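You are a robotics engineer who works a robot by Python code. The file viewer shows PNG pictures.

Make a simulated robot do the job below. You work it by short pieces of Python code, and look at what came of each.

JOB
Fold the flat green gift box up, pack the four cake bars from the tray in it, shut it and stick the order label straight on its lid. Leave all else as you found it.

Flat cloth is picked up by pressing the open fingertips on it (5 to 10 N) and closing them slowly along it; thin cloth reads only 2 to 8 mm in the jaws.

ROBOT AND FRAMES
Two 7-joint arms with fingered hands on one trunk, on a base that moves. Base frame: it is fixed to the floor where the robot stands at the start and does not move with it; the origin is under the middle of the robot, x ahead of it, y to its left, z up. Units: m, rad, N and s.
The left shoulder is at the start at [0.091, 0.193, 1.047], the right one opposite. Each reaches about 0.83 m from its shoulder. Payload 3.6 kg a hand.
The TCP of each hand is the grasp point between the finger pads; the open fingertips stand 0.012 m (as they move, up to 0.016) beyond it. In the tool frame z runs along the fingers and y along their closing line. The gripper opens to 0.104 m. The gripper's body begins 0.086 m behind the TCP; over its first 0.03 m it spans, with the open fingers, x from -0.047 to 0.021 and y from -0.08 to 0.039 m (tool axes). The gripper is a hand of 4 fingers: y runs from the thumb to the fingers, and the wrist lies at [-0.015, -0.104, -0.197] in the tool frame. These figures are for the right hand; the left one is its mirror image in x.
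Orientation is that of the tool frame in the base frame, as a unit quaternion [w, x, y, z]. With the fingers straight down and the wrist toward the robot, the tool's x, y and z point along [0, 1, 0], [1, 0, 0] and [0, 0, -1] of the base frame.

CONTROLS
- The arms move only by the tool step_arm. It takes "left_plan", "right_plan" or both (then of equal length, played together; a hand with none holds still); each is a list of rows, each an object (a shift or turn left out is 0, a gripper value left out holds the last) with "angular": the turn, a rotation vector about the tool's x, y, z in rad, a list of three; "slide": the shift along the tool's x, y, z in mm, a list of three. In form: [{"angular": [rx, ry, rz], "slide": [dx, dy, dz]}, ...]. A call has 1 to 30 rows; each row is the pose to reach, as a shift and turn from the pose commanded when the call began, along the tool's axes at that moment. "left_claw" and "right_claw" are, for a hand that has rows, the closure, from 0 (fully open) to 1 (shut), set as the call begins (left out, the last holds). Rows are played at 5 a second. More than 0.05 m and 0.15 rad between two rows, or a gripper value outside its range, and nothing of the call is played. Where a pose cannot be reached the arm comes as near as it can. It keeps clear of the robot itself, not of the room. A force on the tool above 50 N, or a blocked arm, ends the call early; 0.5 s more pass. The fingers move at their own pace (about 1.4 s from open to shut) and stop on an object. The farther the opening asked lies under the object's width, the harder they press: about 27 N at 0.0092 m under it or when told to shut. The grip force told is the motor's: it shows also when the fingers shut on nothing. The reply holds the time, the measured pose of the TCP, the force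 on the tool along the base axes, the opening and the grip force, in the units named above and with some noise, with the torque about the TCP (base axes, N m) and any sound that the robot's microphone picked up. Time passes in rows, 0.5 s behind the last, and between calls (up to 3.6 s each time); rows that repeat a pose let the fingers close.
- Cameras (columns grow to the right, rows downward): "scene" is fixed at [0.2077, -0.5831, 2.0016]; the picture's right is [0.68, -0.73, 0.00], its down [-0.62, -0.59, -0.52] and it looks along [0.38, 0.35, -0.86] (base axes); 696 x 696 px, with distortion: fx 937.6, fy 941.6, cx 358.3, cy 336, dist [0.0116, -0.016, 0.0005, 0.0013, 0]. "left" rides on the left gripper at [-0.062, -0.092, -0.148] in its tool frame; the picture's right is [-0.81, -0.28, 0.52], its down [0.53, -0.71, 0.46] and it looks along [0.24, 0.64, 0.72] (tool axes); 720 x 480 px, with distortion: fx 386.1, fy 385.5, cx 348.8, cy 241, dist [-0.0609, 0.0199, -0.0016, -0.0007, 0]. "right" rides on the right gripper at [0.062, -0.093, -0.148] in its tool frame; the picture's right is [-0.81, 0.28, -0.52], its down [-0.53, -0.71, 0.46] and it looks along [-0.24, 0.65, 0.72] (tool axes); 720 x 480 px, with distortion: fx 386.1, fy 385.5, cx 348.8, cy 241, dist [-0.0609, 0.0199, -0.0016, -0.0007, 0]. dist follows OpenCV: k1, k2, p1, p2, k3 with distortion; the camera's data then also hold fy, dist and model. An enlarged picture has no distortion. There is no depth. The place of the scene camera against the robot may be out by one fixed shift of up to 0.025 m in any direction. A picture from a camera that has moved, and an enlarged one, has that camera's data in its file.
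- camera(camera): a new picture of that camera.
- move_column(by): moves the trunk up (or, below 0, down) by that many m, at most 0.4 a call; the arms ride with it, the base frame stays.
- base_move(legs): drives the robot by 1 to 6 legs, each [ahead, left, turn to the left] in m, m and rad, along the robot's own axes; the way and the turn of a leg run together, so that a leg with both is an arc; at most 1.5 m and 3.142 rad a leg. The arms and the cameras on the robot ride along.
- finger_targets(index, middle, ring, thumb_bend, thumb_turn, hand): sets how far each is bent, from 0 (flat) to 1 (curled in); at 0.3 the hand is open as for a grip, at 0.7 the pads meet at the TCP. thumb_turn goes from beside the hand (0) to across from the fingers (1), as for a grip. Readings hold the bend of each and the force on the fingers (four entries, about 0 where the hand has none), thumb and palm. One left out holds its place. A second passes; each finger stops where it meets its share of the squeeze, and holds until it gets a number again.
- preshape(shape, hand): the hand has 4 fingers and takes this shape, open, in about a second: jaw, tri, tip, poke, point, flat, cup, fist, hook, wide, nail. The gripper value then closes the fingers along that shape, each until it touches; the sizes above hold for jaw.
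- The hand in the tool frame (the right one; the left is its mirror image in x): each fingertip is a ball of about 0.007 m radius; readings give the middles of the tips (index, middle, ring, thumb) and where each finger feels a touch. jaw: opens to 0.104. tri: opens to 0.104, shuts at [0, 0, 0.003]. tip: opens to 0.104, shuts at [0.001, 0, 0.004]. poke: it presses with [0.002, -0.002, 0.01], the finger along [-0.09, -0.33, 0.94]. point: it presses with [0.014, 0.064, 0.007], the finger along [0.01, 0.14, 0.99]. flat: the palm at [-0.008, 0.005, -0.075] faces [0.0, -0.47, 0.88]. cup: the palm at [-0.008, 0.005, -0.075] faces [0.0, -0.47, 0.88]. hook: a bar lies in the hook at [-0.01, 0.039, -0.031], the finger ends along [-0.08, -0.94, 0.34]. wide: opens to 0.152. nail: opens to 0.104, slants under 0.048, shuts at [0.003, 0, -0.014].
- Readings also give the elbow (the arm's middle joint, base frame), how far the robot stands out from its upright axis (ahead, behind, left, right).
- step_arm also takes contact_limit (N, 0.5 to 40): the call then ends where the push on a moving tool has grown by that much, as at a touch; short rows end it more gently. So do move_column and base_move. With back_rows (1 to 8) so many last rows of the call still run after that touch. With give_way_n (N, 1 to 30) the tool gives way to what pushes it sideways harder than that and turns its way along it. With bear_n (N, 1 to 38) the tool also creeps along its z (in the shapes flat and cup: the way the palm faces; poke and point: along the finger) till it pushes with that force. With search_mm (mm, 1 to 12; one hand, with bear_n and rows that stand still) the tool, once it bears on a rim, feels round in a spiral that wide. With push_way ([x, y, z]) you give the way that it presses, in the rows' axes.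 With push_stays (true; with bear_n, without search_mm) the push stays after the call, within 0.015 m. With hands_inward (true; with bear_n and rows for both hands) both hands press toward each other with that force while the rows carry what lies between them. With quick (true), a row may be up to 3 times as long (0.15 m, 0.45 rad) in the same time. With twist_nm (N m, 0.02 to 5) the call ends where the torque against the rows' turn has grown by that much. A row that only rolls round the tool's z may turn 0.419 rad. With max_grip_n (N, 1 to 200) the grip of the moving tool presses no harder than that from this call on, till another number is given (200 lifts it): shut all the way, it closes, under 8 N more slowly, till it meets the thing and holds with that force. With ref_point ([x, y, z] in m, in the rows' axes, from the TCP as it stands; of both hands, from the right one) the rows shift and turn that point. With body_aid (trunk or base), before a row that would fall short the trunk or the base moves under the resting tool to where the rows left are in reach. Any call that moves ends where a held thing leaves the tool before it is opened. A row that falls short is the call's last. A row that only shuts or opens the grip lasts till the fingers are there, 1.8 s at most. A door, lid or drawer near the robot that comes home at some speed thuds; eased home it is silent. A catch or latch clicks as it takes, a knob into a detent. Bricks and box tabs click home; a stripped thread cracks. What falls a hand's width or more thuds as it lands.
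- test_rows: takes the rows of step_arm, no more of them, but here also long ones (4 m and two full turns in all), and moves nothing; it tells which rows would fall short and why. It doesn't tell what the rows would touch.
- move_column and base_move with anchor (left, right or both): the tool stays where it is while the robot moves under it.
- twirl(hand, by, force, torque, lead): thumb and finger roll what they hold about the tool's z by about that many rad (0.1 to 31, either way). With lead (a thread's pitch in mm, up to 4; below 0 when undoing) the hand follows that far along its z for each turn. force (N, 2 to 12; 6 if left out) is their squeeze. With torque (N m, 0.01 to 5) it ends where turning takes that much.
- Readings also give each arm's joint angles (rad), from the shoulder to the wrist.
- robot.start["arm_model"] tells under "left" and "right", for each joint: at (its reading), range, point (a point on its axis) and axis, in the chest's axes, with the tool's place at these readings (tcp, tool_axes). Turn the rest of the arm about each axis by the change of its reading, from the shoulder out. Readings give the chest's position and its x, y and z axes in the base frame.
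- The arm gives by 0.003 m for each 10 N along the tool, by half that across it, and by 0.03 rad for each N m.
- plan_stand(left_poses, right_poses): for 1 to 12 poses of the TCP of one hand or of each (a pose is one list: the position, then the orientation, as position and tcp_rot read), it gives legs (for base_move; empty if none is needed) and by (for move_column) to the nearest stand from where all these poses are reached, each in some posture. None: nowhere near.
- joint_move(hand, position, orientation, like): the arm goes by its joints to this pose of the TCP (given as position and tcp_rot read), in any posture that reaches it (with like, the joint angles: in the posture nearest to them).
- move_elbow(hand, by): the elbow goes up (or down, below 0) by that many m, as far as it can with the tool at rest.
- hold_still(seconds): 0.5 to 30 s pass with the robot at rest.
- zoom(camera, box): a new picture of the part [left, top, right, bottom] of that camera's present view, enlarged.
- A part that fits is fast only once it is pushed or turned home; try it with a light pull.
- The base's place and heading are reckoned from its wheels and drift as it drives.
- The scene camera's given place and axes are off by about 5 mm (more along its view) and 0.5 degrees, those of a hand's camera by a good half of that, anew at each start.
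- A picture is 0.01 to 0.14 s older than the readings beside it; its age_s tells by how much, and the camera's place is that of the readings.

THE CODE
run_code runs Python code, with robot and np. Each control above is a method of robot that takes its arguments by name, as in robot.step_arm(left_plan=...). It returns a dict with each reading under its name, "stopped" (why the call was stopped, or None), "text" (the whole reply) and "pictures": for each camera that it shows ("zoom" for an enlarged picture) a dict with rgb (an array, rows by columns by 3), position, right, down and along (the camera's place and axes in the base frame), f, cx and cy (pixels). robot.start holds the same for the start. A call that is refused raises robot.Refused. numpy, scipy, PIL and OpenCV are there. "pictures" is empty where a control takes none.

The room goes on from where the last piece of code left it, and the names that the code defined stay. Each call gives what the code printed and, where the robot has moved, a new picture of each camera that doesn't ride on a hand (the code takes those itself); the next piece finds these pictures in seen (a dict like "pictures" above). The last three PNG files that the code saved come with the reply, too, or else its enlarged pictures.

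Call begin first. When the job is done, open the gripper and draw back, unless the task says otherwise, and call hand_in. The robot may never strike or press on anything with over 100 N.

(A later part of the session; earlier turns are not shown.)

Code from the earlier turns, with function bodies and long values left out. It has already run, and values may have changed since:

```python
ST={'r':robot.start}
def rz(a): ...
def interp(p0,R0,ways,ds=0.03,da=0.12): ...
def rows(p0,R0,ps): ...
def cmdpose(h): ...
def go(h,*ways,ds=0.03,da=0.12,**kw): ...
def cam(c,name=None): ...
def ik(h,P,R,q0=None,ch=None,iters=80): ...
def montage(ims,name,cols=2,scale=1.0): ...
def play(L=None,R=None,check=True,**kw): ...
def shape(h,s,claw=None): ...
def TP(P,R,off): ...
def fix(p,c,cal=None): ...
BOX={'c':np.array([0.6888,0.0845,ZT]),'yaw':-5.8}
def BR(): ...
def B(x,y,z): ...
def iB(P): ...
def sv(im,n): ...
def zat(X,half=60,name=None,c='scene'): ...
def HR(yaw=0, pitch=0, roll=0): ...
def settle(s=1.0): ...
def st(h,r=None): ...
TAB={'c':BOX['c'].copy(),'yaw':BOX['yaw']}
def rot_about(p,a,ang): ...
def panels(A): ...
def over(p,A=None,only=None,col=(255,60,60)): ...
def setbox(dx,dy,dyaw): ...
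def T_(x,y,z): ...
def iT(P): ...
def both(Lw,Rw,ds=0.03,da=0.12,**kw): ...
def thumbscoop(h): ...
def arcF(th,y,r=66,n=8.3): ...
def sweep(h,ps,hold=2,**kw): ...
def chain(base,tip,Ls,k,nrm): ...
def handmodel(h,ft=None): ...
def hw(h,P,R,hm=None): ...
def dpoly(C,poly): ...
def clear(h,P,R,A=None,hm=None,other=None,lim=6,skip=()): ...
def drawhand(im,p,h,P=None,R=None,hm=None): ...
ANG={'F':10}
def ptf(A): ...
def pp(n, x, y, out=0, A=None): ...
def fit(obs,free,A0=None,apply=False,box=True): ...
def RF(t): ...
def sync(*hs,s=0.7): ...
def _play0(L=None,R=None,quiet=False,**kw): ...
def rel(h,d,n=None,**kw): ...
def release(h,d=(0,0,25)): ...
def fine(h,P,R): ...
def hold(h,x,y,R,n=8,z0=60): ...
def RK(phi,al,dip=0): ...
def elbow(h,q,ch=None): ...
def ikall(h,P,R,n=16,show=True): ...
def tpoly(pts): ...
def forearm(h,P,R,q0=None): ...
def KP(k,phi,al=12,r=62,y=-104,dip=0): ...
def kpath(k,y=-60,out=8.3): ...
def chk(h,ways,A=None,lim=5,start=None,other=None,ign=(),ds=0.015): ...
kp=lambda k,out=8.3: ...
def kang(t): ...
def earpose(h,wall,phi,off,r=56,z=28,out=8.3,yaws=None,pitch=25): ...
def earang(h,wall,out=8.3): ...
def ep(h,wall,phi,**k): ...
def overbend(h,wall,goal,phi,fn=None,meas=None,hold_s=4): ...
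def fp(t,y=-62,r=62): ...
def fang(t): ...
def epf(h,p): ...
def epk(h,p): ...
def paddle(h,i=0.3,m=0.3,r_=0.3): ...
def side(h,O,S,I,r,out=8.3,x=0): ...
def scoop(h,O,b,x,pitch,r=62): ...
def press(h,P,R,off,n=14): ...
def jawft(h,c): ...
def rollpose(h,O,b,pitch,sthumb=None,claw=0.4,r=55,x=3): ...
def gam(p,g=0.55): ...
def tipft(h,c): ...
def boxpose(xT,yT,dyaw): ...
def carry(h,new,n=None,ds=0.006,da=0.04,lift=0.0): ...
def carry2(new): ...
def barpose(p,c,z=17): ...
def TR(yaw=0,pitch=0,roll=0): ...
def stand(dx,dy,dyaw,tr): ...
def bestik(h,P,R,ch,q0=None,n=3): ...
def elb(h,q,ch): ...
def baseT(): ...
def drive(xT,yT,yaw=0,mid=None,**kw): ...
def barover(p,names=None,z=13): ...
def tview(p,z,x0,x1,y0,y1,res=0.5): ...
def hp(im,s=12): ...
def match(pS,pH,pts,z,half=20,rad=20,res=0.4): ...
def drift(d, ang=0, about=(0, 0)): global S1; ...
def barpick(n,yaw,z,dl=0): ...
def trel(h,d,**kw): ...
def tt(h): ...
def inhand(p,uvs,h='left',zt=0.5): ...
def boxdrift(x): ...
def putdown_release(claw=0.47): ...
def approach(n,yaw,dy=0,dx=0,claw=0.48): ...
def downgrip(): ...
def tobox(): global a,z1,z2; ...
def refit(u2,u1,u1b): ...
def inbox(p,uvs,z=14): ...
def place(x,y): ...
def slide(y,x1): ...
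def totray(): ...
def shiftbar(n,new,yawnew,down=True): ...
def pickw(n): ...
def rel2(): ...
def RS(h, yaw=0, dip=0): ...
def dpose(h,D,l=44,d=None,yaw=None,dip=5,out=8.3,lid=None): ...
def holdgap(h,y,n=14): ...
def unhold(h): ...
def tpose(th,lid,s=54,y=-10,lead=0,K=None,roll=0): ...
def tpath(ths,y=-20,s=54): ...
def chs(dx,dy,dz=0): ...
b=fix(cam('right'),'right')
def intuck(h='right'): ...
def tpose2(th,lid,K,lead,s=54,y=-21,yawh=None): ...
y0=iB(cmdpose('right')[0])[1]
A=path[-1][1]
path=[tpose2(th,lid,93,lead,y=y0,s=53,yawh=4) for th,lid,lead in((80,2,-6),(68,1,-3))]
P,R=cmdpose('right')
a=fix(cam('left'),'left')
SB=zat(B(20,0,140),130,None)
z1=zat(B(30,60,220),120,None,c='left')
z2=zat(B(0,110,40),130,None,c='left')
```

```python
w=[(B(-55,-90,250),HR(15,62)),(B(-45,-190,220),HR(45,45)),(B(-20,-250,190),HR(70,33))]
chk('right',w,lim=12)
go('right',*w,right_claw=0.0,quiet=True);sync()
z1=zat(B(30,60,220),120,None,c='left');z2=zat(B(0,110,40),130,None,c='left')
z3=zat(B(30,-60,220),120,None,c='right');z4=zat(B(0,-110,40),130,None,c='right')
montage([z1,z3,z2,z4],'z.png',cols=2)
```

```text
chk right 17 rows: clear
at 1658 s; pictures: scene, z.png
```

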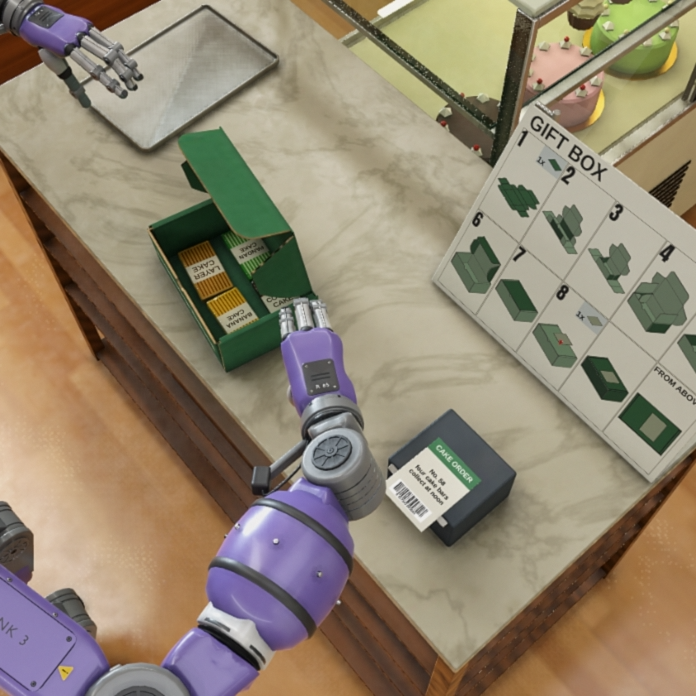

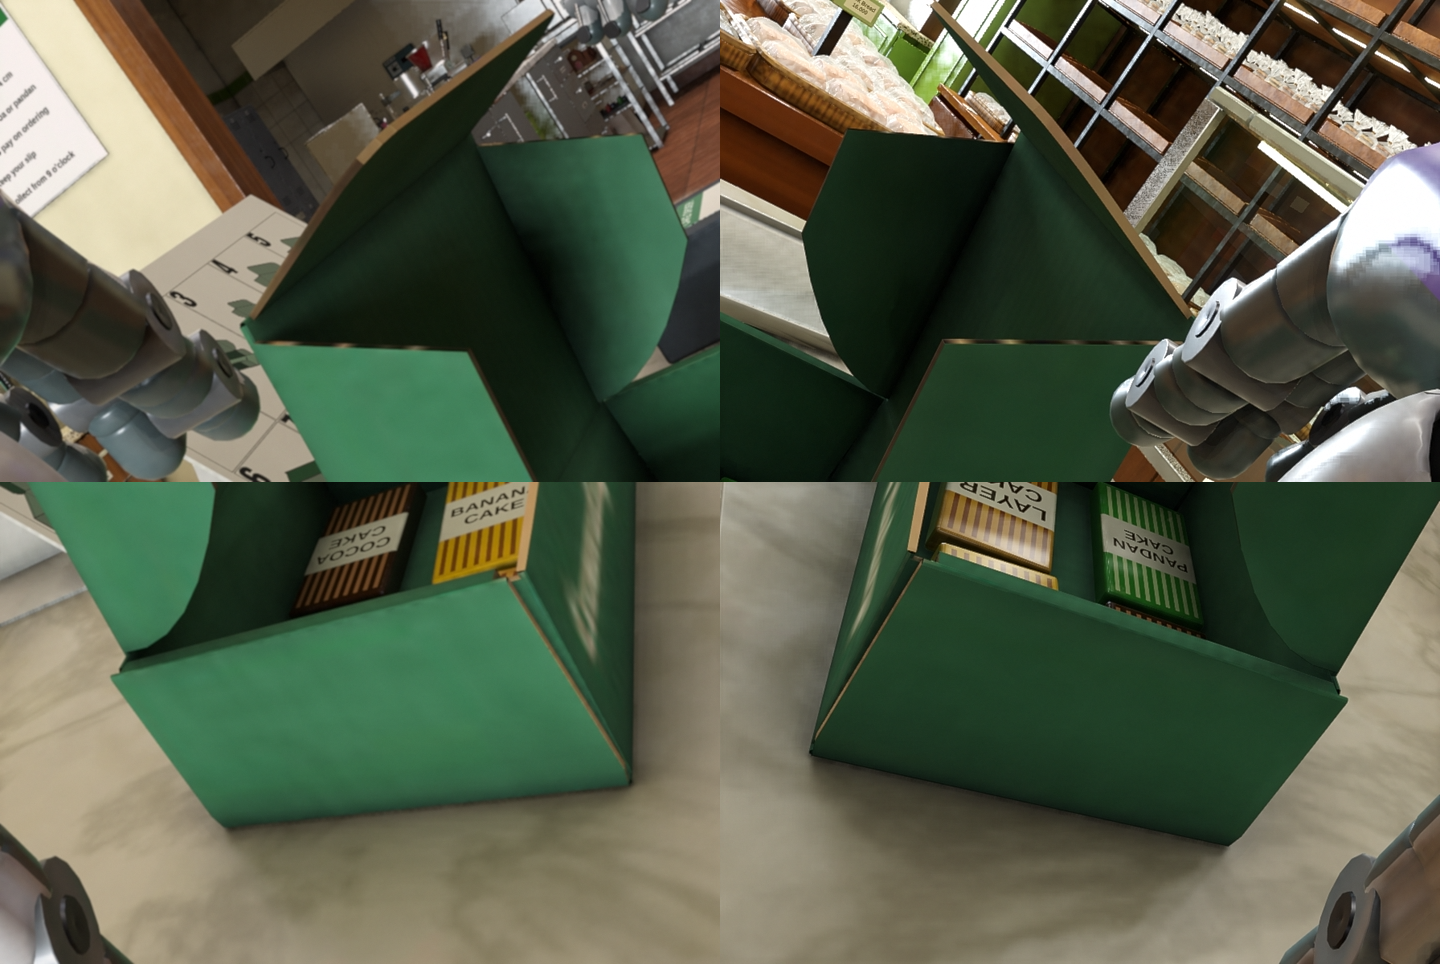

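```python
obs=[(z1,(243,325),'Lid',295,102),(z1,(468,352),'Dl',265,170),(z1,(643,136),'Dr',265,-170),(z1,(687,238),'Dr',215,-170),(z1,(358,161),'T',352,97),(z1,(551,12),'T',366,-86),
(z2,(630,301),'base',-74.5,113),(z2,(226,345),'base',73.5,112),(z2,(522,88),'F',-151.5,108.25),(z2,(124,180),'K',152,109.5),
(z3,(225,341),'Dr',265,-170),(z3,(127,130),'Dl',265,170),(z3,(83,236),'Dl',215,170),(z3,(215,3),'T',366,86),
(z4,(92,271),'base',-74.5,-113),(z4,(509,363),'base',73.5,-112),(z4,(192,67),'F',-151.5,-108.25),(z4,(617,208),'K',152,-109.5)]
x=fit(obs,['F','K','Lid','T','Dl','Dr'],apply=True)
xs=fit([(SB,(498,358),'Lid',295,-102),(SB,(556,525),'K',152,-109.5),(SB,(568,608),'base',73.5,-113),(SB,(303,78),'Lid',295,102),(SB,(387,468),'Dr',265,-170),(SB,(197,181),'Dl',265,170),(SB,(293,657),'F',-151.5,-108.25),(SB,(107,353),'F',-151.5,108.25)],[])
def scenefix(xs):
    # scene camera sees the box shifted by xs: move the scene frame (and the room) back onto the box
    keep=dict(BOX);d=rz(BOX['yaw']-TAB['yaw'])@[-xs[0],-xs[1],0];drift(d[:2],-xs[2],iT(BOX['c'])[:2]);BOX.update(keep)
scenefix(xs);print(ANG,np.round(iT(BOX['c']),1),BOX['yaw']-TAB['yaw'])
montage([over(p,only=['K','Lid','T','base','F']) for p in(z1,z3,z2,z4)],'z.png',cols=2)
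```

```text
box [ 3.1 -1.8 -0.7] {'F': 86.3, 'K': 91.7, 'Lid': 6.1, 'T': 62.1, 'Dl': 89.6, 'Dr': 88.6} res mm [ 0.7 -0.6  0.2 -2.  -1.5 -0.3 -0.8  1.6 -5.9  6.1  1.  -1.8 -0.7 -2.1 -2.  -2.1 -0.4 -1.7 -1.1  2.  -0.6  2.4 -1.2 -0.7 -2.6 -0.9 -2.5 -1.7 -1.1  0.9 -1.2
 -0.8 -0.6  2.1 -1.7  1.8]
box [0.3 2.1 0.1] {} res mm [ 1.1  1.6 -0.2 -0.2 -0.2 -0.7 -1.2  0.5  0.6  1.  -0.1 -0.2 -0.7 -1.8  0.8 -0.1]
{'F': 86.30724766188467, 'K': 91.67148982450176, 'Lid': 6.101511855271548, 'EKr': 90, 'Dr': 88.63984378157069, 'EFr': 90, 'EKl': 90, 'EFl': 90, 'Ol': 90, 'Sl': 90, 'Il': 90, 'Or': 90, 'Sr': 90, 'Ir': 90, 'Dl': 89.58551089432319, 'T': 62.0969794112545} [-46.9  -2.9   0. ] -9.513948785678238
at 1658 s; pictures: z.png
```

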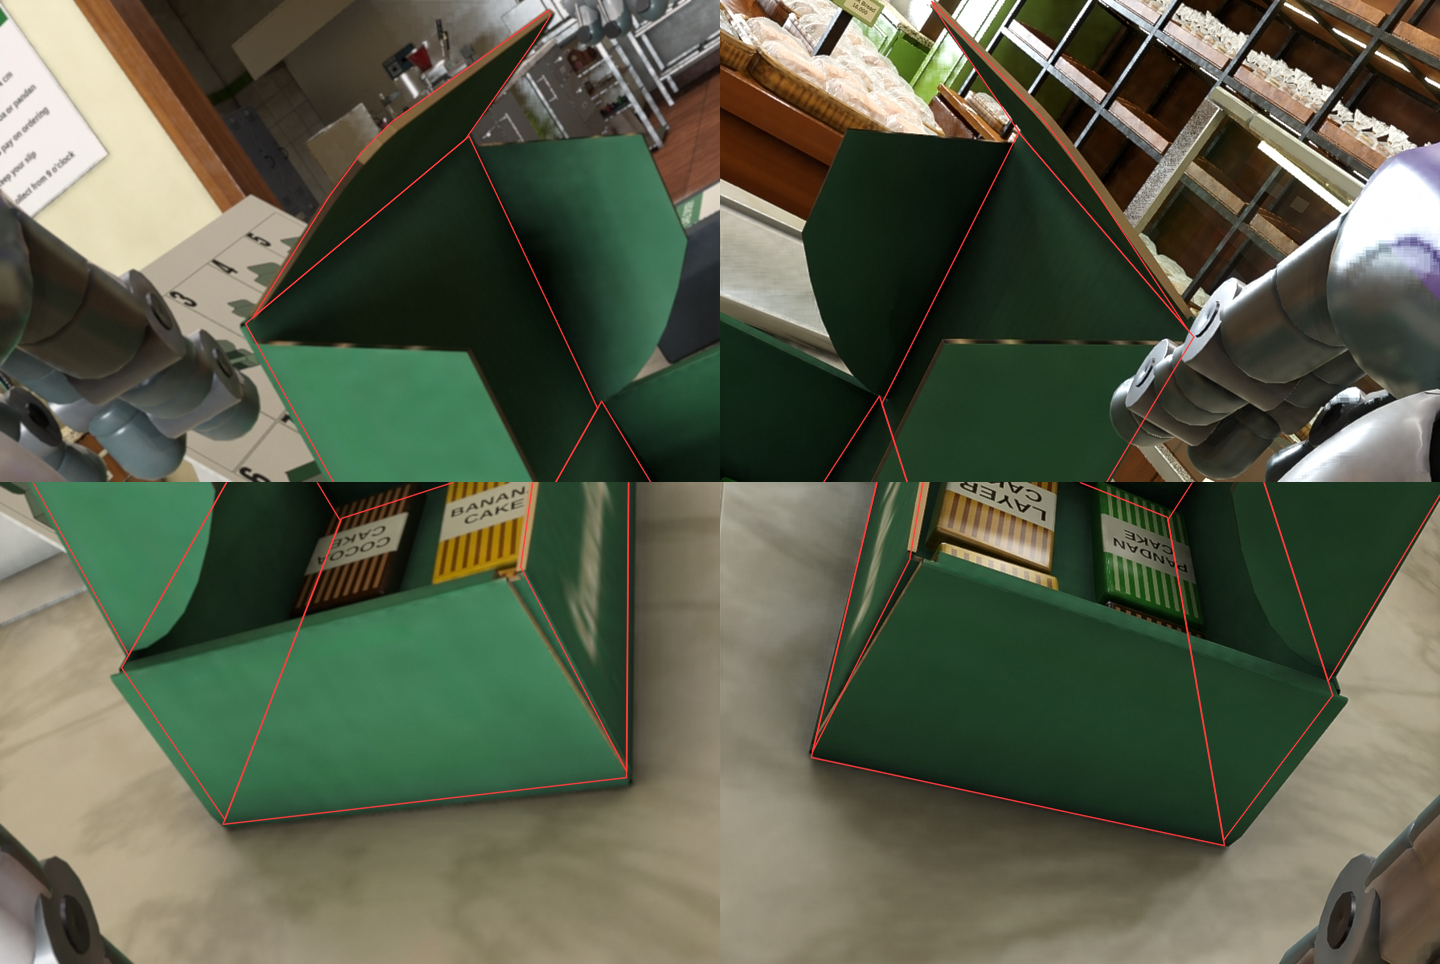

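```python
shape('right','tri',0.14);settle(1.0);print(ST['r']['right_fingertips'])
from scipy.optimize import brentq
def cpose(al,th,s,pmin=-8,outT=None,outF=8.3,y=0,K=None):
    K=ANG['K'] if K is None else K
    A=dict(ANG,K=K,Lid=180-K-al,T=th)
    outT=np.interp(th-al,[0,75],[8.6,6.8]) if outT is None else outT
    t=pp('T',295+s,y,outT,A);ft=np.array(ST['r']['right_fingertips']);f=(ft[0]+ft[1])/2-ft[3]
    Ti=np.linalg.inv(ptf(A)['Lid'])
    def g(p):
        c=t+BR().T@HR(0,p)@f*1000;return 1.25-(Ti@np.r_[c,1])[2]-outF
    try: pc=brentq(g,-45,45)
    except ValueError: pc=-45
    p=max(pc,pmin);R=HR(0,p);c=t+BR().T@R@f*1000
    return TP(B(*t),R,ft[3]),A,dict(pitch=round(p,1),pc=round(pc,1),l=round((Ti@np.r_[c,1])[0]-152),thumb=np.round(t[[0,2]]).tolist(),tip=np.round(pp('T',367,0,0,A)[[0,2]],1).tolist())
PL=[(82,62,40),(70,66,40),(58,68,41),(46,72,43),(41,85,46),(38,97,48),(36,105,50),(30,105,50),(24,105,50)]
q=None
for al,th,s in PL:
    (P,R),A,inf=cpose(al,th,s);q,e,m=ik('right',P,R,q)
    print(al,th,inf,'ik %.3f %.2f'%(e,m),[c for c in clear('right',P,R,A,lim=7)])
```

```text
right tri [[0.0089, 0.0525, 0.0039], [-0.0087, 0.0514, 0.0035], [-0.0253, -0.0076, -0.0552], [0.0, -0.0526, 0.0031]] [0.36, 0.35, 0.95, 0.36, 0.98]
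[[0.0089, 0.0525, 0.0039], [-0.0087, 0.0514, 0.0035], [-0.0253, -0.0076, -0.0552], [0.0, -0.0526, 0.0031]]
82 62 {'pitch': -8, 'pc': -45, 'l': 140, 'thumb': [17.0, 243.0], 'tip': [-16.3, 246.0]} ik 0.170 0.02 [('t2', 'T', 0.4)]
70 66 {'pitch': -8, 'pc': -45, 'l': 118, 'thumb': [-17.0, 225.0], 'tip': [-49.5, 219.1]} ik 0.187 0.02 [('t2', 'T', 0.3)]
58 68 {'pitch': -8, 'pc': -33.3, 'l': 98, 'thumb': [-46.0, 202.0], 'tip': [-75.5, 188.5]} ik 0.202 0.02 [('t2', 'T', 0.1)]
46 72 {'pitch': -8, 'pc': -19.1, 'l': 81, 'thumb': [-70.0, 171.0], 'tip': [-92.8, 151.0]} ik 0.213 0.02 [('t2', 'T', -0.3)]
41 85 {'pitch': -8, 'pc': -9.9, 'l': 67, 'thumb': [-75.0, 147.0], 'tip': [-88.5, 123.5]} ik 0.212 0.02 [('f02', 'Lid', 3.2), ('f12', 'Lid', 2.9), ('t2', 'T', -0.7)]
38 97 {'pitch': -4.8, 'pc': -4.8, 'l': 57, 'thumb': [-72.0, 130.0], 'tip': [-78.6, 106.0]} ik 0.214 0.02 [('f02', 'Lid', 0.2), ('f12', 'Lid', -0.1), ('t1', 'T', 6.4), ('t2', 'T', -1.1)]
36 105 {'pitch': -1.7, 'pc': -1.7, 'l': 50, 'thumb': [-69.0, 120.0], 'tip': [-70.3, 96.6]} ik 0.216 0.02 [('f02', 'Lid', 0.2), ('f12', 'Lid', -0.1), ('t0', 'Lid', 5.3), ('t1', 'Lid', 7.0), ('t0', 'T', 5.3), ('t1', 'T', 3.6), ('t2', 'T', -1.3)]
30 105 {'pitch': 4.3, 'pc': 4.3, 'l': 50, 'thumb': [-72.0, 105.0], 'tip': [-71.3, 81.7]} ik 0.227 0.02 [('f02', 'Lid', 0.2), ('f12', 'Lid', -0.1), ('t0', 'Lid', 5.1), ('t1', 'Lid', 6.8), ('t0', 'T', 5.1), ('t1', 'T', 3.5), ('t2', 'T', -1.5)]
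24 105 {'pitch': 10.3, 'pc': 10.3, 'l': 50, 'thumb': [-74.0, 90.0], 'tip': [-70.7, 66.8]} ik 0.237 0.02 [('t2', 'F', 6.9), ('f02', 'Lid', 0.2), ('f12', 'Lid', -0.1), ('t0', 'Lid', 5.1), ('t1', 'Lid', 6.8), ('t0', 'T', 5.1), ('t1', 'T', 3.5), ('t2', 'T', -1.4)]
at 1664 s; pictures: scene
```

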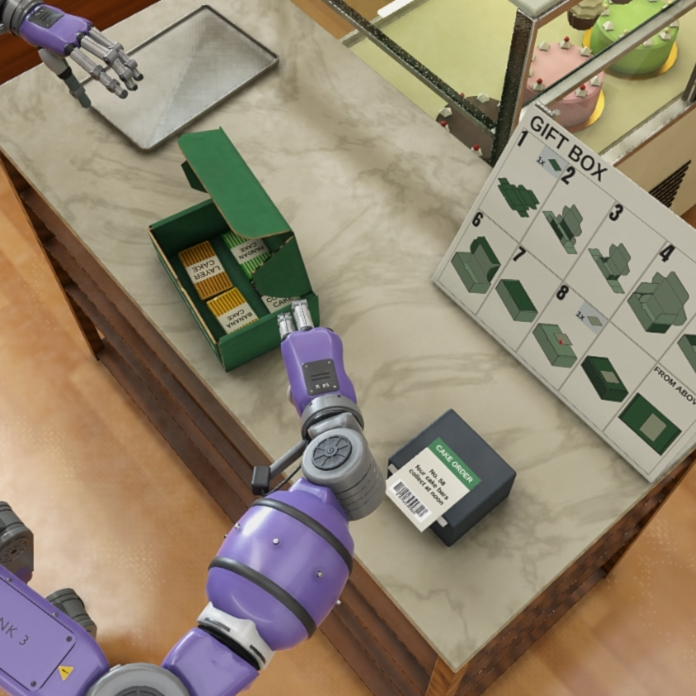

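```python
play(R=[cmdpose('right')]*5,right_claw=0.22,check=False,quiet=True);settle(0.7);print(ST['r']['right_fingertips'],ST['r']['right_joint angles'])
PL=[(82,62,38),(70,66,38),(58,68,39),(46,72,41),(41,85,44),(38,97,46),(36,105,47),(30,105,47),(24,105,47)]
for pm in(-6,5):
  q=np.array([1.4,0.22,-0.81,1.68,0.32,-1.69,0.83])
  for al,th,s in PL:
    (P,R),A,inf=cpose(al,th,s,pmin=np.interp(al,[46,82],[-6,pm]));q,e,m=ik('right',P,R,q)
    print(al,th,inf,'ik %.3f %.2f'%(e,m),np.round(q,2),[c for c in clear('right',P,R,A,lim=8) if c[0][0]!='f' and c[0]!='t2'])
```

```text
[[0.0087, 0.0471, 0.0041], [-0.0094, 0.0481, 0.0039], [-0.0253, -0.0076, -0.0552], [-0.0002, -0.049, 0.0028]] [0.747, 1.251, -0.557, 1.717, -0.744, 0.782, 1.855]
82 62 {'pitch': np.float64(-6.0), 'pc': -45, 'l': 144, 'thumb': [19.0, 242.0], 'tip': [-16.3, 246.0]} ik 0.000 0.57 [ 1.91  0.27 -1.52  1.3   1.07 -1.44  1.22] []
70 66 {'pitch': np.float64(-6.0), 'pc': -45, 'l': 123, 'thumb': [-15.0, 225.0], 'tip': [-49.5, 219.1]} ik 0.000 0.55 [ 1.91  0.32 -1.57  1.47  1.07 -1.45  1.36] []
58 68 {'pitch': np.float64(-6.0), 'pc': -32.0, 'l': 105, 'thumb': [-44.0, 202.0], 'tip': [-75.5, 188.5]} ik 0.000 0.54 [ 1.89  0.35 -1.61  1.6   1.03 -1.47  1.47] []
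46 72 {'pitch': np.float64(-6.0), 'pc': -17.6, 'l': 88, 'thumb': [-68.0, 172.0], 'tip': [-92.8, 151.0]} ik 0.000 0.54 [ 1.84  0.36 -1.65  1.69  0.97 -1.47  1.57] []
41 85 {'pitch': np.float64(-6.0), 'pc': -8.1, 'l': 75, 'thumb': [-74.0, 148.0], 'tip': [-88.5, 123.5]} ik 0.000 0.54 [ 1.78  0.36 -1.64  1.7   0.91 -1.47  1.58] []
38 97 {'pitch': -2.7, 'pc': -2.7, 'l': 65, 'thumb': [-71.0, 132.0], 'tip': [-78.6, 106.0]} ik 0.000 0.52 [ 1.71  0.36 -1.63  1.72  0.79 -1.48  1.6 ] []
36 105 {'pitch': -0.2, 'pc': -0.2, 'l': 58, 'thumb': [-68.0, 122.0], 'tip': [-70.3, 96.6]} ik 0.000 0.51 [ 1.67  0.36 -1.61  1.73  0.7  -1.5   1.61] [('t1', 'T', 7.3)]
30 105 {'pitch': 5.7, 'pc': 5.7, 'l': 58, 'thumb': [-71.0, 108.0], 'tip': [-71.3, 81.7]} ik 0.000 0.45 [ 1.57  0.36 -1.58  1.79  0.51 -1.56  1.64] [('t1', 'T', 7.2)]
24 105 {'pitch': 11.7, 'pc': 11.7, 'l': 58, 'thumb': [-73.0, 93.0], 'tip': [-70.7, 66.8]} ik 0.000 0.37 [ 1.38  0.35 -1.46  1.83  0.24 -1.63  1.56] [('t1', 'T', 7.2)]
82 62 {'pitch': np.float64(5.0), 'pc': -45, 'l': 162, 'thumb': [19.0, 242.0], 'tip': [-16.3, 246.0]} ik 0.000 0.54 [ 1.88  0.32 -1.51  1.49  0.85 -1.46  1.37] []
70 66 {'pitch': np.float64(1.3), 'pc': -45, 'l': 134, 'thumb': [-15.0, 225.0], 'tip': [-49.5, 219.1]} ik 0.000 0.53 [ 1.91  0.35 -1.58  1.59  0.92 -1.47  1.46] []
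58 68 {'pitch': np.float64(-2.3), 'pc': -32.0, 'l': 110, 'thumb': [-44.0, 202.0], 'tip': [-75.5, 188.5]} ik 0.000 0.52 [ 1.88  0.36 -1.61  1.66  0.96 -1.48  1.52] []
46 72 {'pitch': np.float64(-6.0), 'pc': -17.6, 'l': 88, 'thumb': [-68.0, 172.0], 'tip': [-92.8, 151.0]} ik 0.000 0.53 [ 1.83  0.36 -1.63  1.69  0.96 -1.48  1.56] []
41 85 {'pitch': np.float64(-6.0), 'pc': -8.1, 'l': 75, 'thumb': [-74.0, 148.0], 'tip': [-88.5, 123.5]} ik 0.000 0.54 [ 1.78  0.36 -1.64  1.7   0.91 -1.47  1.58] []
38 97 {'pitch': -2.7, 'pc': -2.7, 'l': 65, 'thumb': [-71.0, 132.0], 'tip': [-78.6, 106.0]} ik 0.000 0.52 [ 1.71  0.36 -1.63  1.72  0.79 -1.48  1.6 ] []
36 105 {'pitch': -0.2, 'pc': -0.2, 'l': 58, 'thumb': [-68.0, 122.0], 'tip': [-70.3, 96.6]} ik 0.000 0.51 [ 1.67  0.36 -1.61  1.73  0.7  -1.5   1.61] [('t1', 'T', 7.3)]
30 105 {'pitch': 5.7, 'pc': 5.7, 'l': 58, 'thumb': [-71.0, 108.0], 'tip': [-71.3, 81.7]} ik 0.000 0.45 [ 1.57  0.36 -1.58  1.79  0.51 -1.56  1.64] [('t1', 'T', 7.2)]
24 105 {'pitch': 11.7, 'pc': 11.7, 'l': 58, 'thumb': [-73.0, 93.0], 'tip': [-70.7, 66.8]} ik 0.000 0.37 [ 1.38  0.35 -1.46  1.83  0.24 -1.63  1.56] [('t1', 'T', 7.2)]
at 1669 s; pictures: scene
```

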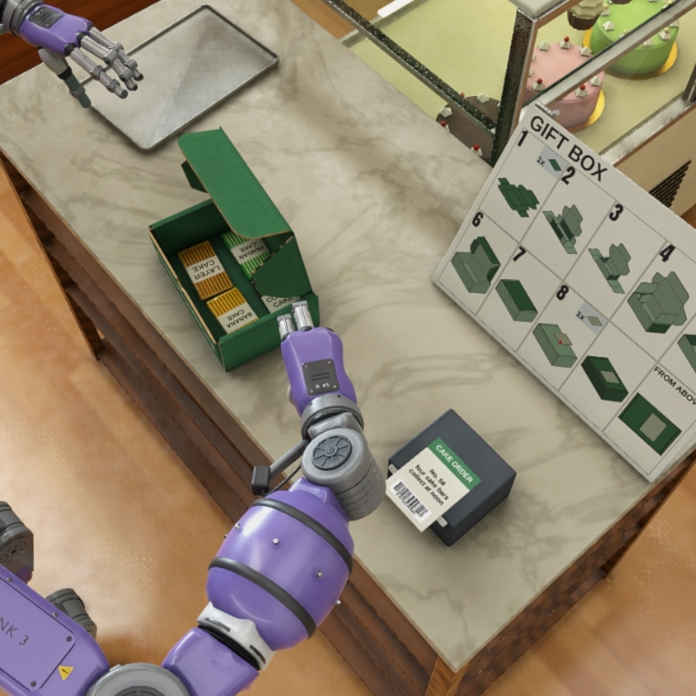

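```python
(P0,R0),_,_=cpose(82.2,62,38,pmin=3)
w=[(B(-25,-240,240),HR(40,40)),(B(0,-170,295),HR(10,30)),(B(40,-60,300),HR(0,12)),(P0+[0,0,0.03],R0)]
ps=interp(*cmdpose('right'),w,0.03,0.12);print(len(ps))
print(robot.test_rows(right_plan=rows(*cmdpose('right'),ps[:30]))['text'][:400])
chk('right',w,lim=12)
print(forearm('left',B(-10,225,135),HR(-85,30)),clear('left',B(-10,225,135),HR(-85,30),lim=30))
```

```text
17
every row is in reach
right fingertips at the last pose, as now bent (base frame): [[0.738, 0.041, 1.116], [0.734, 0.024, 1.116], [0.674, 0.026, 1.172], [0.644, 0.062, 1.112]]
chk right 26 rows: clear
('ik 0.022 m 0.21', {}, 'elbow', array([-289.,  279.,  311.])) []
at 1672 s; pictures: scene
```

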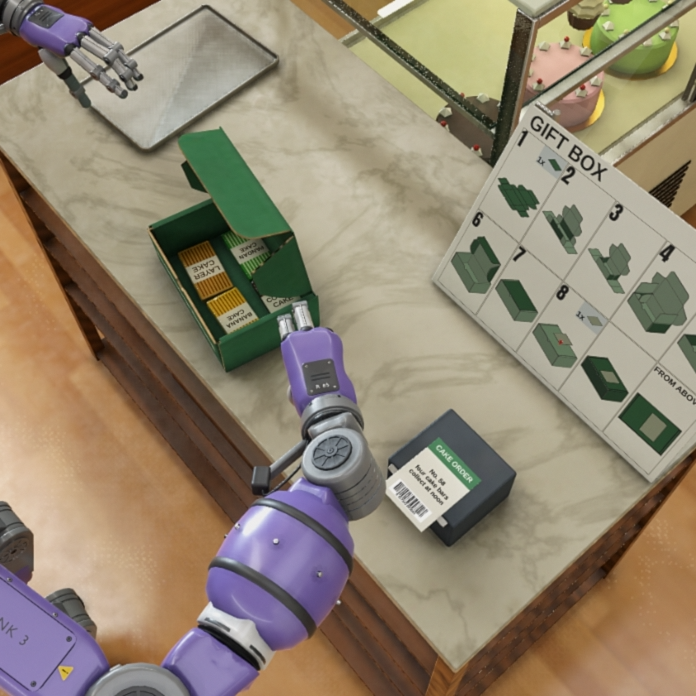

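```python
wl=[(B(28,215,140),HR(-64,30))];chk('left',wl,lim=15);go('left',*wl,quiet=True)
go('right',*w,quiet=True);sync();print(ST['r']['right_joint angles'],np.round(iB(ST['r']['right_elbow'])))
fine('right',P0+[0,0,0.015],R0);sync('right')
r=go('right',(P0+[0,0,0.001],R0),ds=0.002,contact_limit=2);sync('right');print(intuck())
ON=['K','Lid','T','F','Dl']
def look(A=None,n='l_box.png'):
    global a,z1,SB
    a=fix(cam('left'),'left');z1=zat(B(-30,60,140),150,None,c='left');SB=zat(B(0,0,110),120,None)
    montage([over(a,A,only=ON),over(z1,A,only=ON)],n,cols=1);sv(over(SB,A,only=ON+['base','Dr']),'s_box.png')
look()
```

```text
chk left 8 rows: clear
[1.576, 0.187, -0.956, 1.459, 0.485, -1.747, 1.025] [-156. -254.  342.]
right tcp [ 68.8   1.4 248.6] tips [[116.1, 9.9, 246.9], [117.0, -8.2, 247.2], [58.3, -23.6, 303.5], [19.8, 1.8, 243.1]] touch [None, None, None, [13.7, 5.8, 234.5]] F [-0.3 -0.2  0.3] ff [0.1, 0.0, 0.1, 0.1, 1.0, 0.1]
   t 1686.5 stopped: None 
[[-51.5, 10.2, -46.1], [-52.2, -7.9, -46.7], [22.4, -23.2, -79.0], [37.4, 2.1, -9.0]]
at 1690 s; pictures: scene, l_box.png, s_box.png
```

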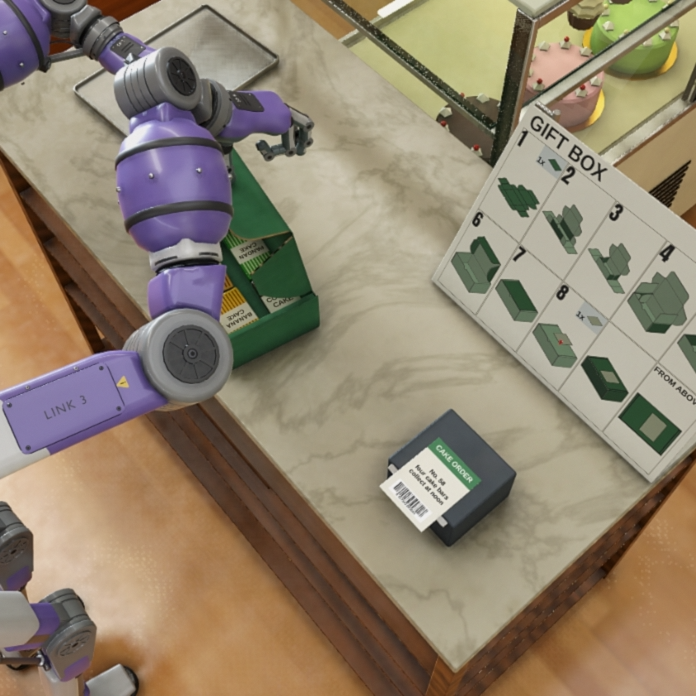

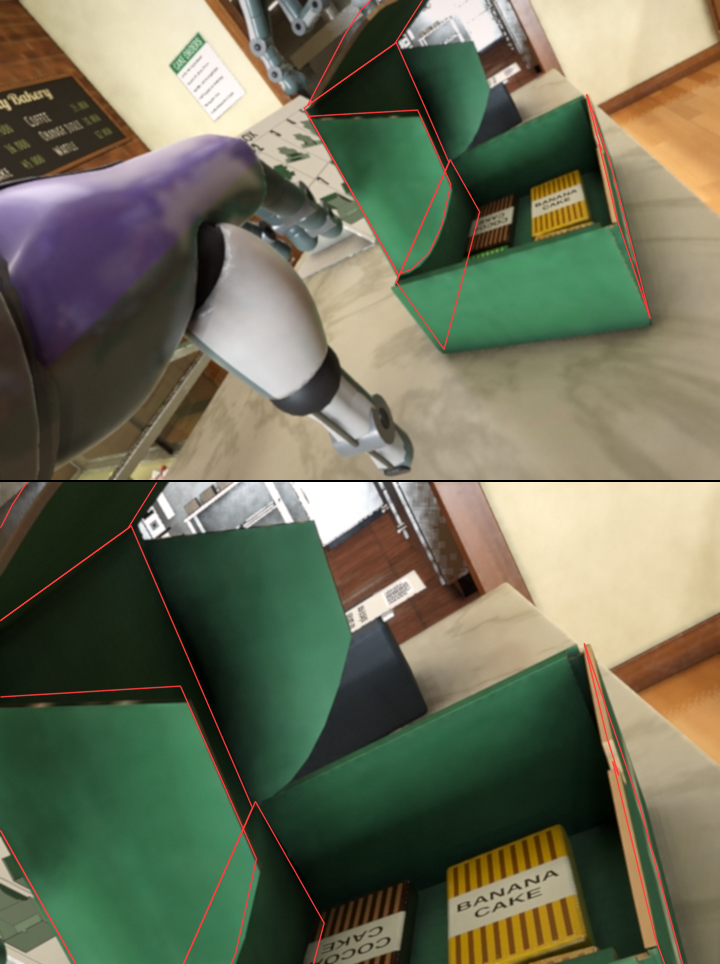

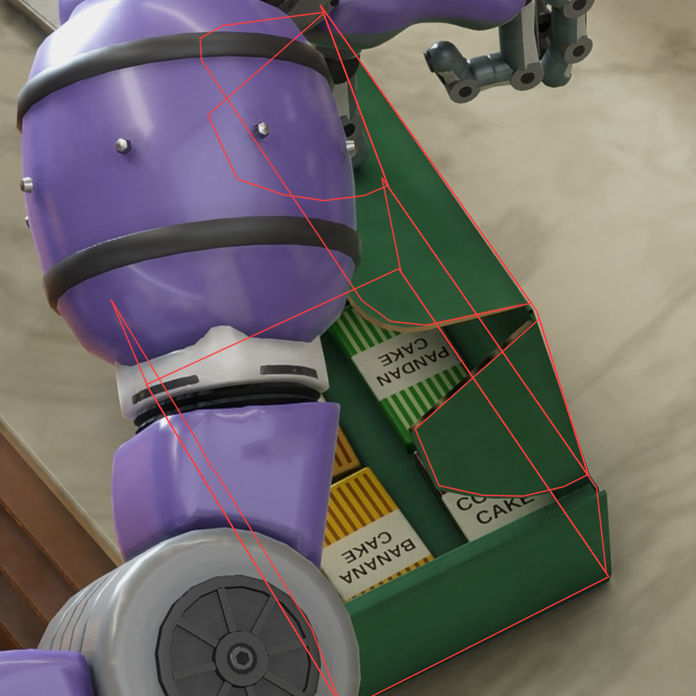

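```python
def cp(al,th,s,**k):
    k.setdefault('outT',np.interp(th-al,[10,60,75],[9.8,7.5,6.8]))
    return cpose(al,th,s,pmin=np.interp(al,[46,82],[-6,3]),**k)
L=[cp(al,th,s) for al,th,s in((78,64,38),(74,65,38),(70,66,38),(66,67,38),(62,68,38),(58,69,39),(54,70,39))]
r=go('right',*[l[0] for l in L],ds=0.005,da=0.05,contact_limit=7);settle(0.5);st('right');print(r.get('heard'))
look(L[-1][1])
```

```text
right tcp [ -2.9  -3.9 194. ] tips [[43.7, 4.9, 186.3], [44.8, -13.2, 186.4], [-6.1, -29.1, 249.7], [-52.2, -3.9, 194.8]] touch [None, None, None, [-50.8, -3.8, 188.0]] F [ 0.6 -0.5  1.6] ff [0.0, 0.1, 0.0, 0.0, 1.6, 0.0]
   t 1696.7 stopped: None 
right tcp [ -3.1  -3.6 193.7] tips [[43.5, 5.3, 186.1], [44.6, -12.8, 186.3], [-6.5, -28.8, 249.4], [-52.4, -3.6, 194.3]] touch [None, None, None, [-50.5, -3.6, 187.8]] F [ 0.3 -0.4  1.5] ff [0.0, 0.0, 0.1, 0.1, 1.4, 0.0]
None
at 1700 s; pictures: scene, l_box.png, s_box.png
```

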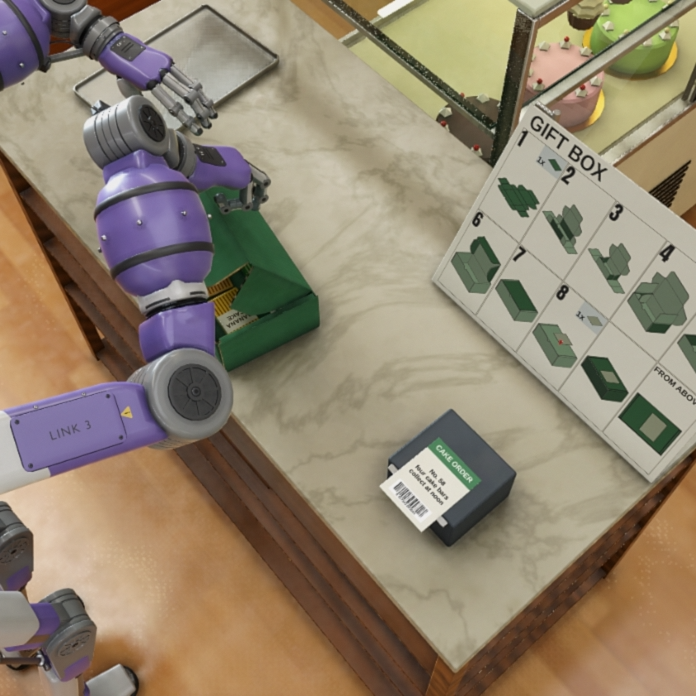

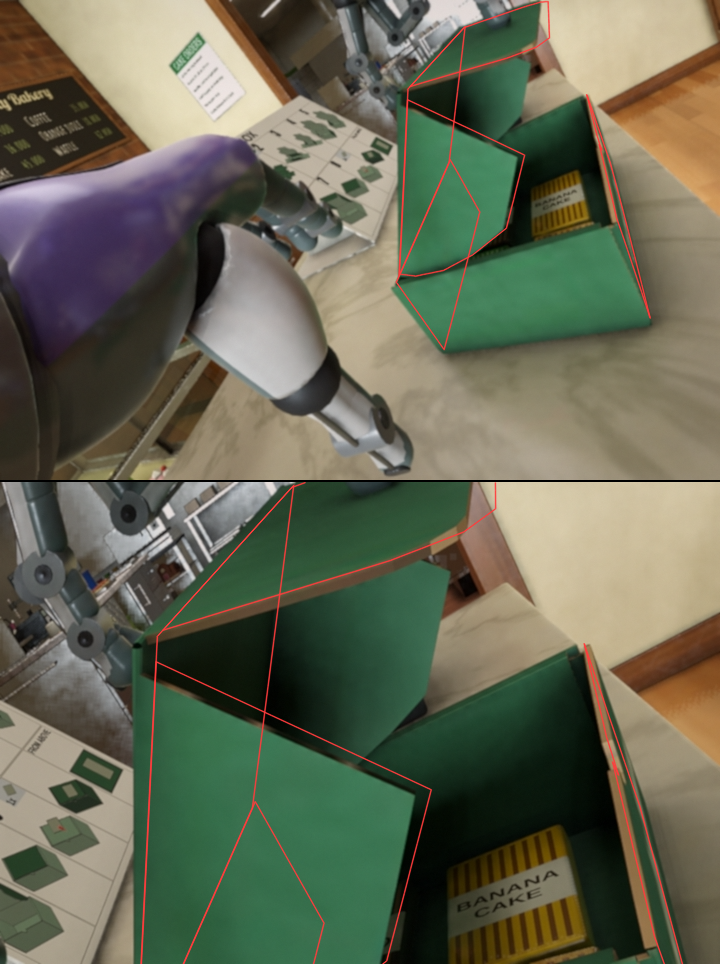

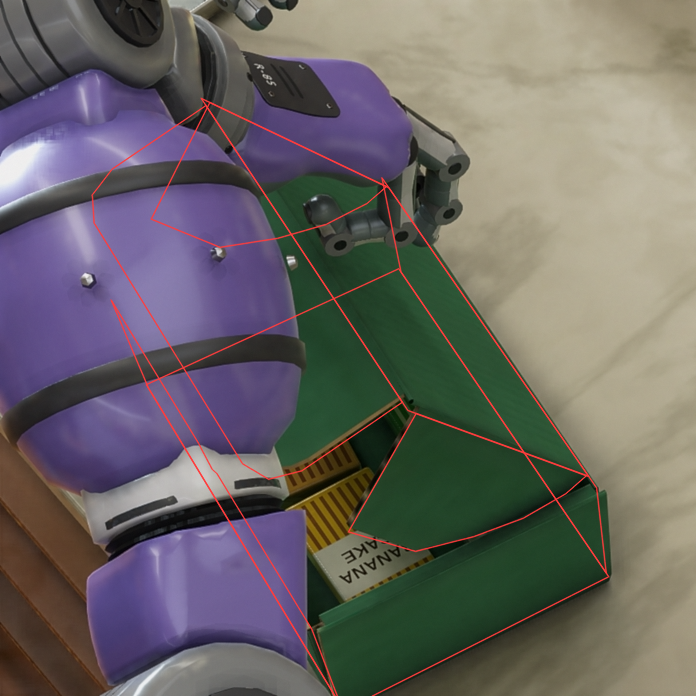

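```python
L=[cp(al,th,s) for al,th,s in((50,71,40),(46,72,41),(43,76,42),(41,80,43))]
r=go('right',*[l[0] for l in L],ds=0.004,da=0.05,contact_limit=5);settle(0.5);st('right');print(r.get('heard'),L[-1][2])
look(L[-1][1])
```

```text
right tcp [-24.8  -2.4 152.1] tips [[21.5, 6.4, 142.9], [22.6, -11.7, 143.0], [-26.4, -27.8, 207.8], [-74.1, -2.3, 154.5]] touch [None, None, None, [-69.4, -1.8, 149.6]] F [-1.5 -1.   2.1] ff [0.1, 0.1, 0.0, 0.0, 2.3, 0.0]
   t 1705.6 stopped: None 
right tcp [-25.1  -2.3 151.9] tips [[21.2, 6.6, 142.7], [22.3, -11.5, 142.8], [-26.5, -27.6, 207.6], [-73.1, -2.7, 154.2]] touch [None, None, None, [-70.1, -2.4, 148.6]] F [-1.5 -0.6  1.8] ff [0.1, 0.0, 0.0, 0.1, 2.4, 0.0]
None {'pitch': np.float64(-6.0), 'pc': -9.9, 'l': 79, 'thumb': [-75.0, 153.0], 'tip': [-92.7, 128.2]}
at 1709 s; pictures: scene, l_box.png, s_box.png
```

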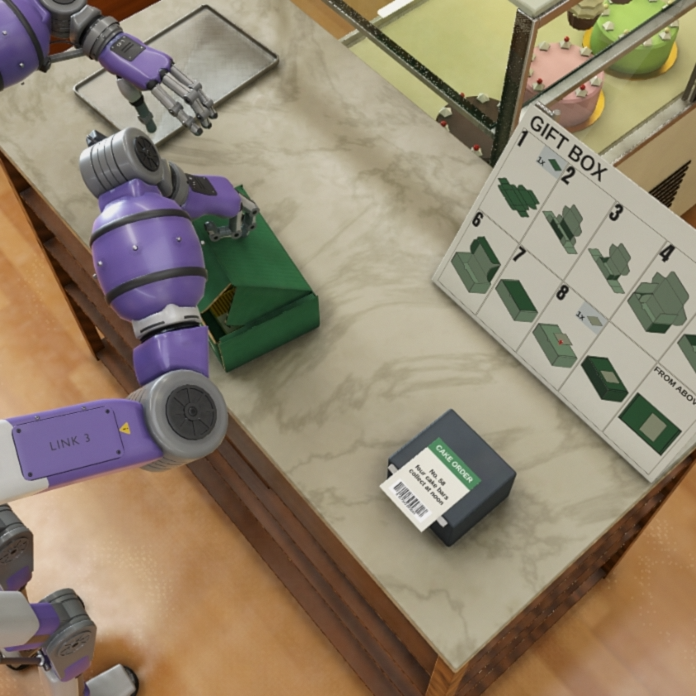

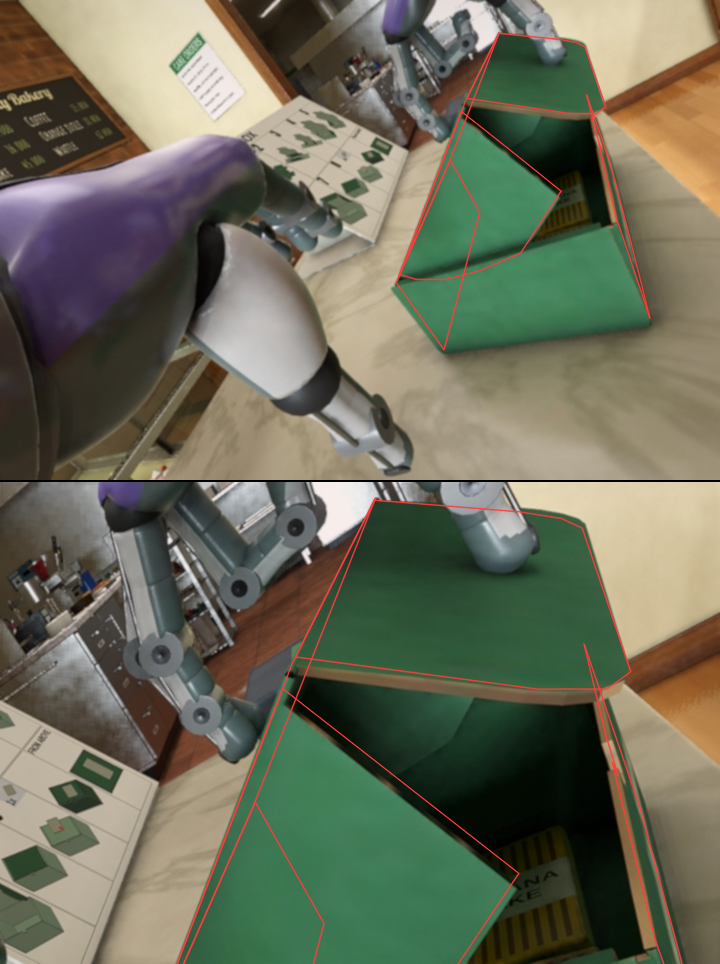

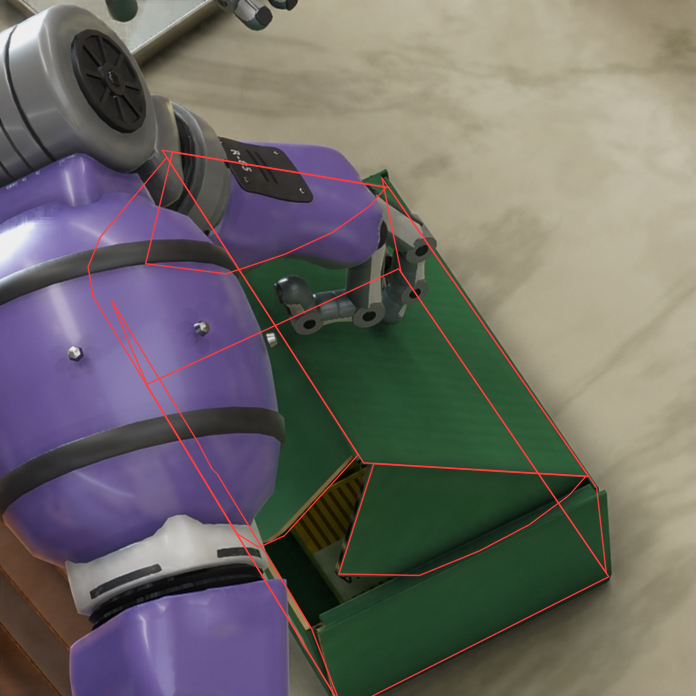

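```python
L=[cp(al,th,s,outF=oF) for al,th,s,oF in((40.3,85,42,8),(39.3,90,42,7),(38.3,94,41.5,6.5))]
print([l[2] for l in L])
r=go('right',*[l[0] for l in L],ds=0.003,da=0.04,contact_limit=7);print(r.get('heard'))
look(L[-1][1]);settle(0.5);st('right')
```

```text
[{'pitch': np.float64(-6.0), 'pc': -8.7, 'l': 75, 'thumb': [-73.0, 148.0], 'tip': [-89.0, 121.6]}, {'pitch': np.float64(-6.0), 'pc': -7.8, 'l': 70, 'thumb': [-72.0, 143.0], 'tip': [-85.1, 114.6]}, {'pitch': np.float64(-6.0), 'pc': -7.2, 'l': 66, 'thumb': [-71.0, 138.0], 'tip': [-81.6, 108.9]}]
right tcp [-24.   -0.6 138.2] tips [[23.0, 8.1, 128.9], [23.5, -9.8, 129.2], [-25.6, -25.9, 193.9], [-73.4, -1.1, 140.8]] touch [[18.9, 7.1, 124.3], [22.5, -6.3, 121.5], None, [-68.1, -1.0, 135.3]] F [-2.  -0.2  3.2] ff [0.5, 1.6, 0.0, 0.1, 2.6, 0.0]
   t 1712.5 stopped: None 
None
right tcp [-22.9  -0.8 138.1] tips [[23.2, 6.7, 128.5], [23.4, -10.2, 129.2], [-22.7, -26.4, 198.6], [-72.3, -1.4, 140.7]] touch [[20.0, 7.2, 123.3], [21.3, -6.2, 122.5], None, [-66.5, -1.3, 136.0]] F [-1.1 -0.2  2.5] ff [1.1, 0.7, 0.1, 0.1, 1.8, 0.1]
at 1716 s; pictures: scene, l_box.png, s_box.png
```

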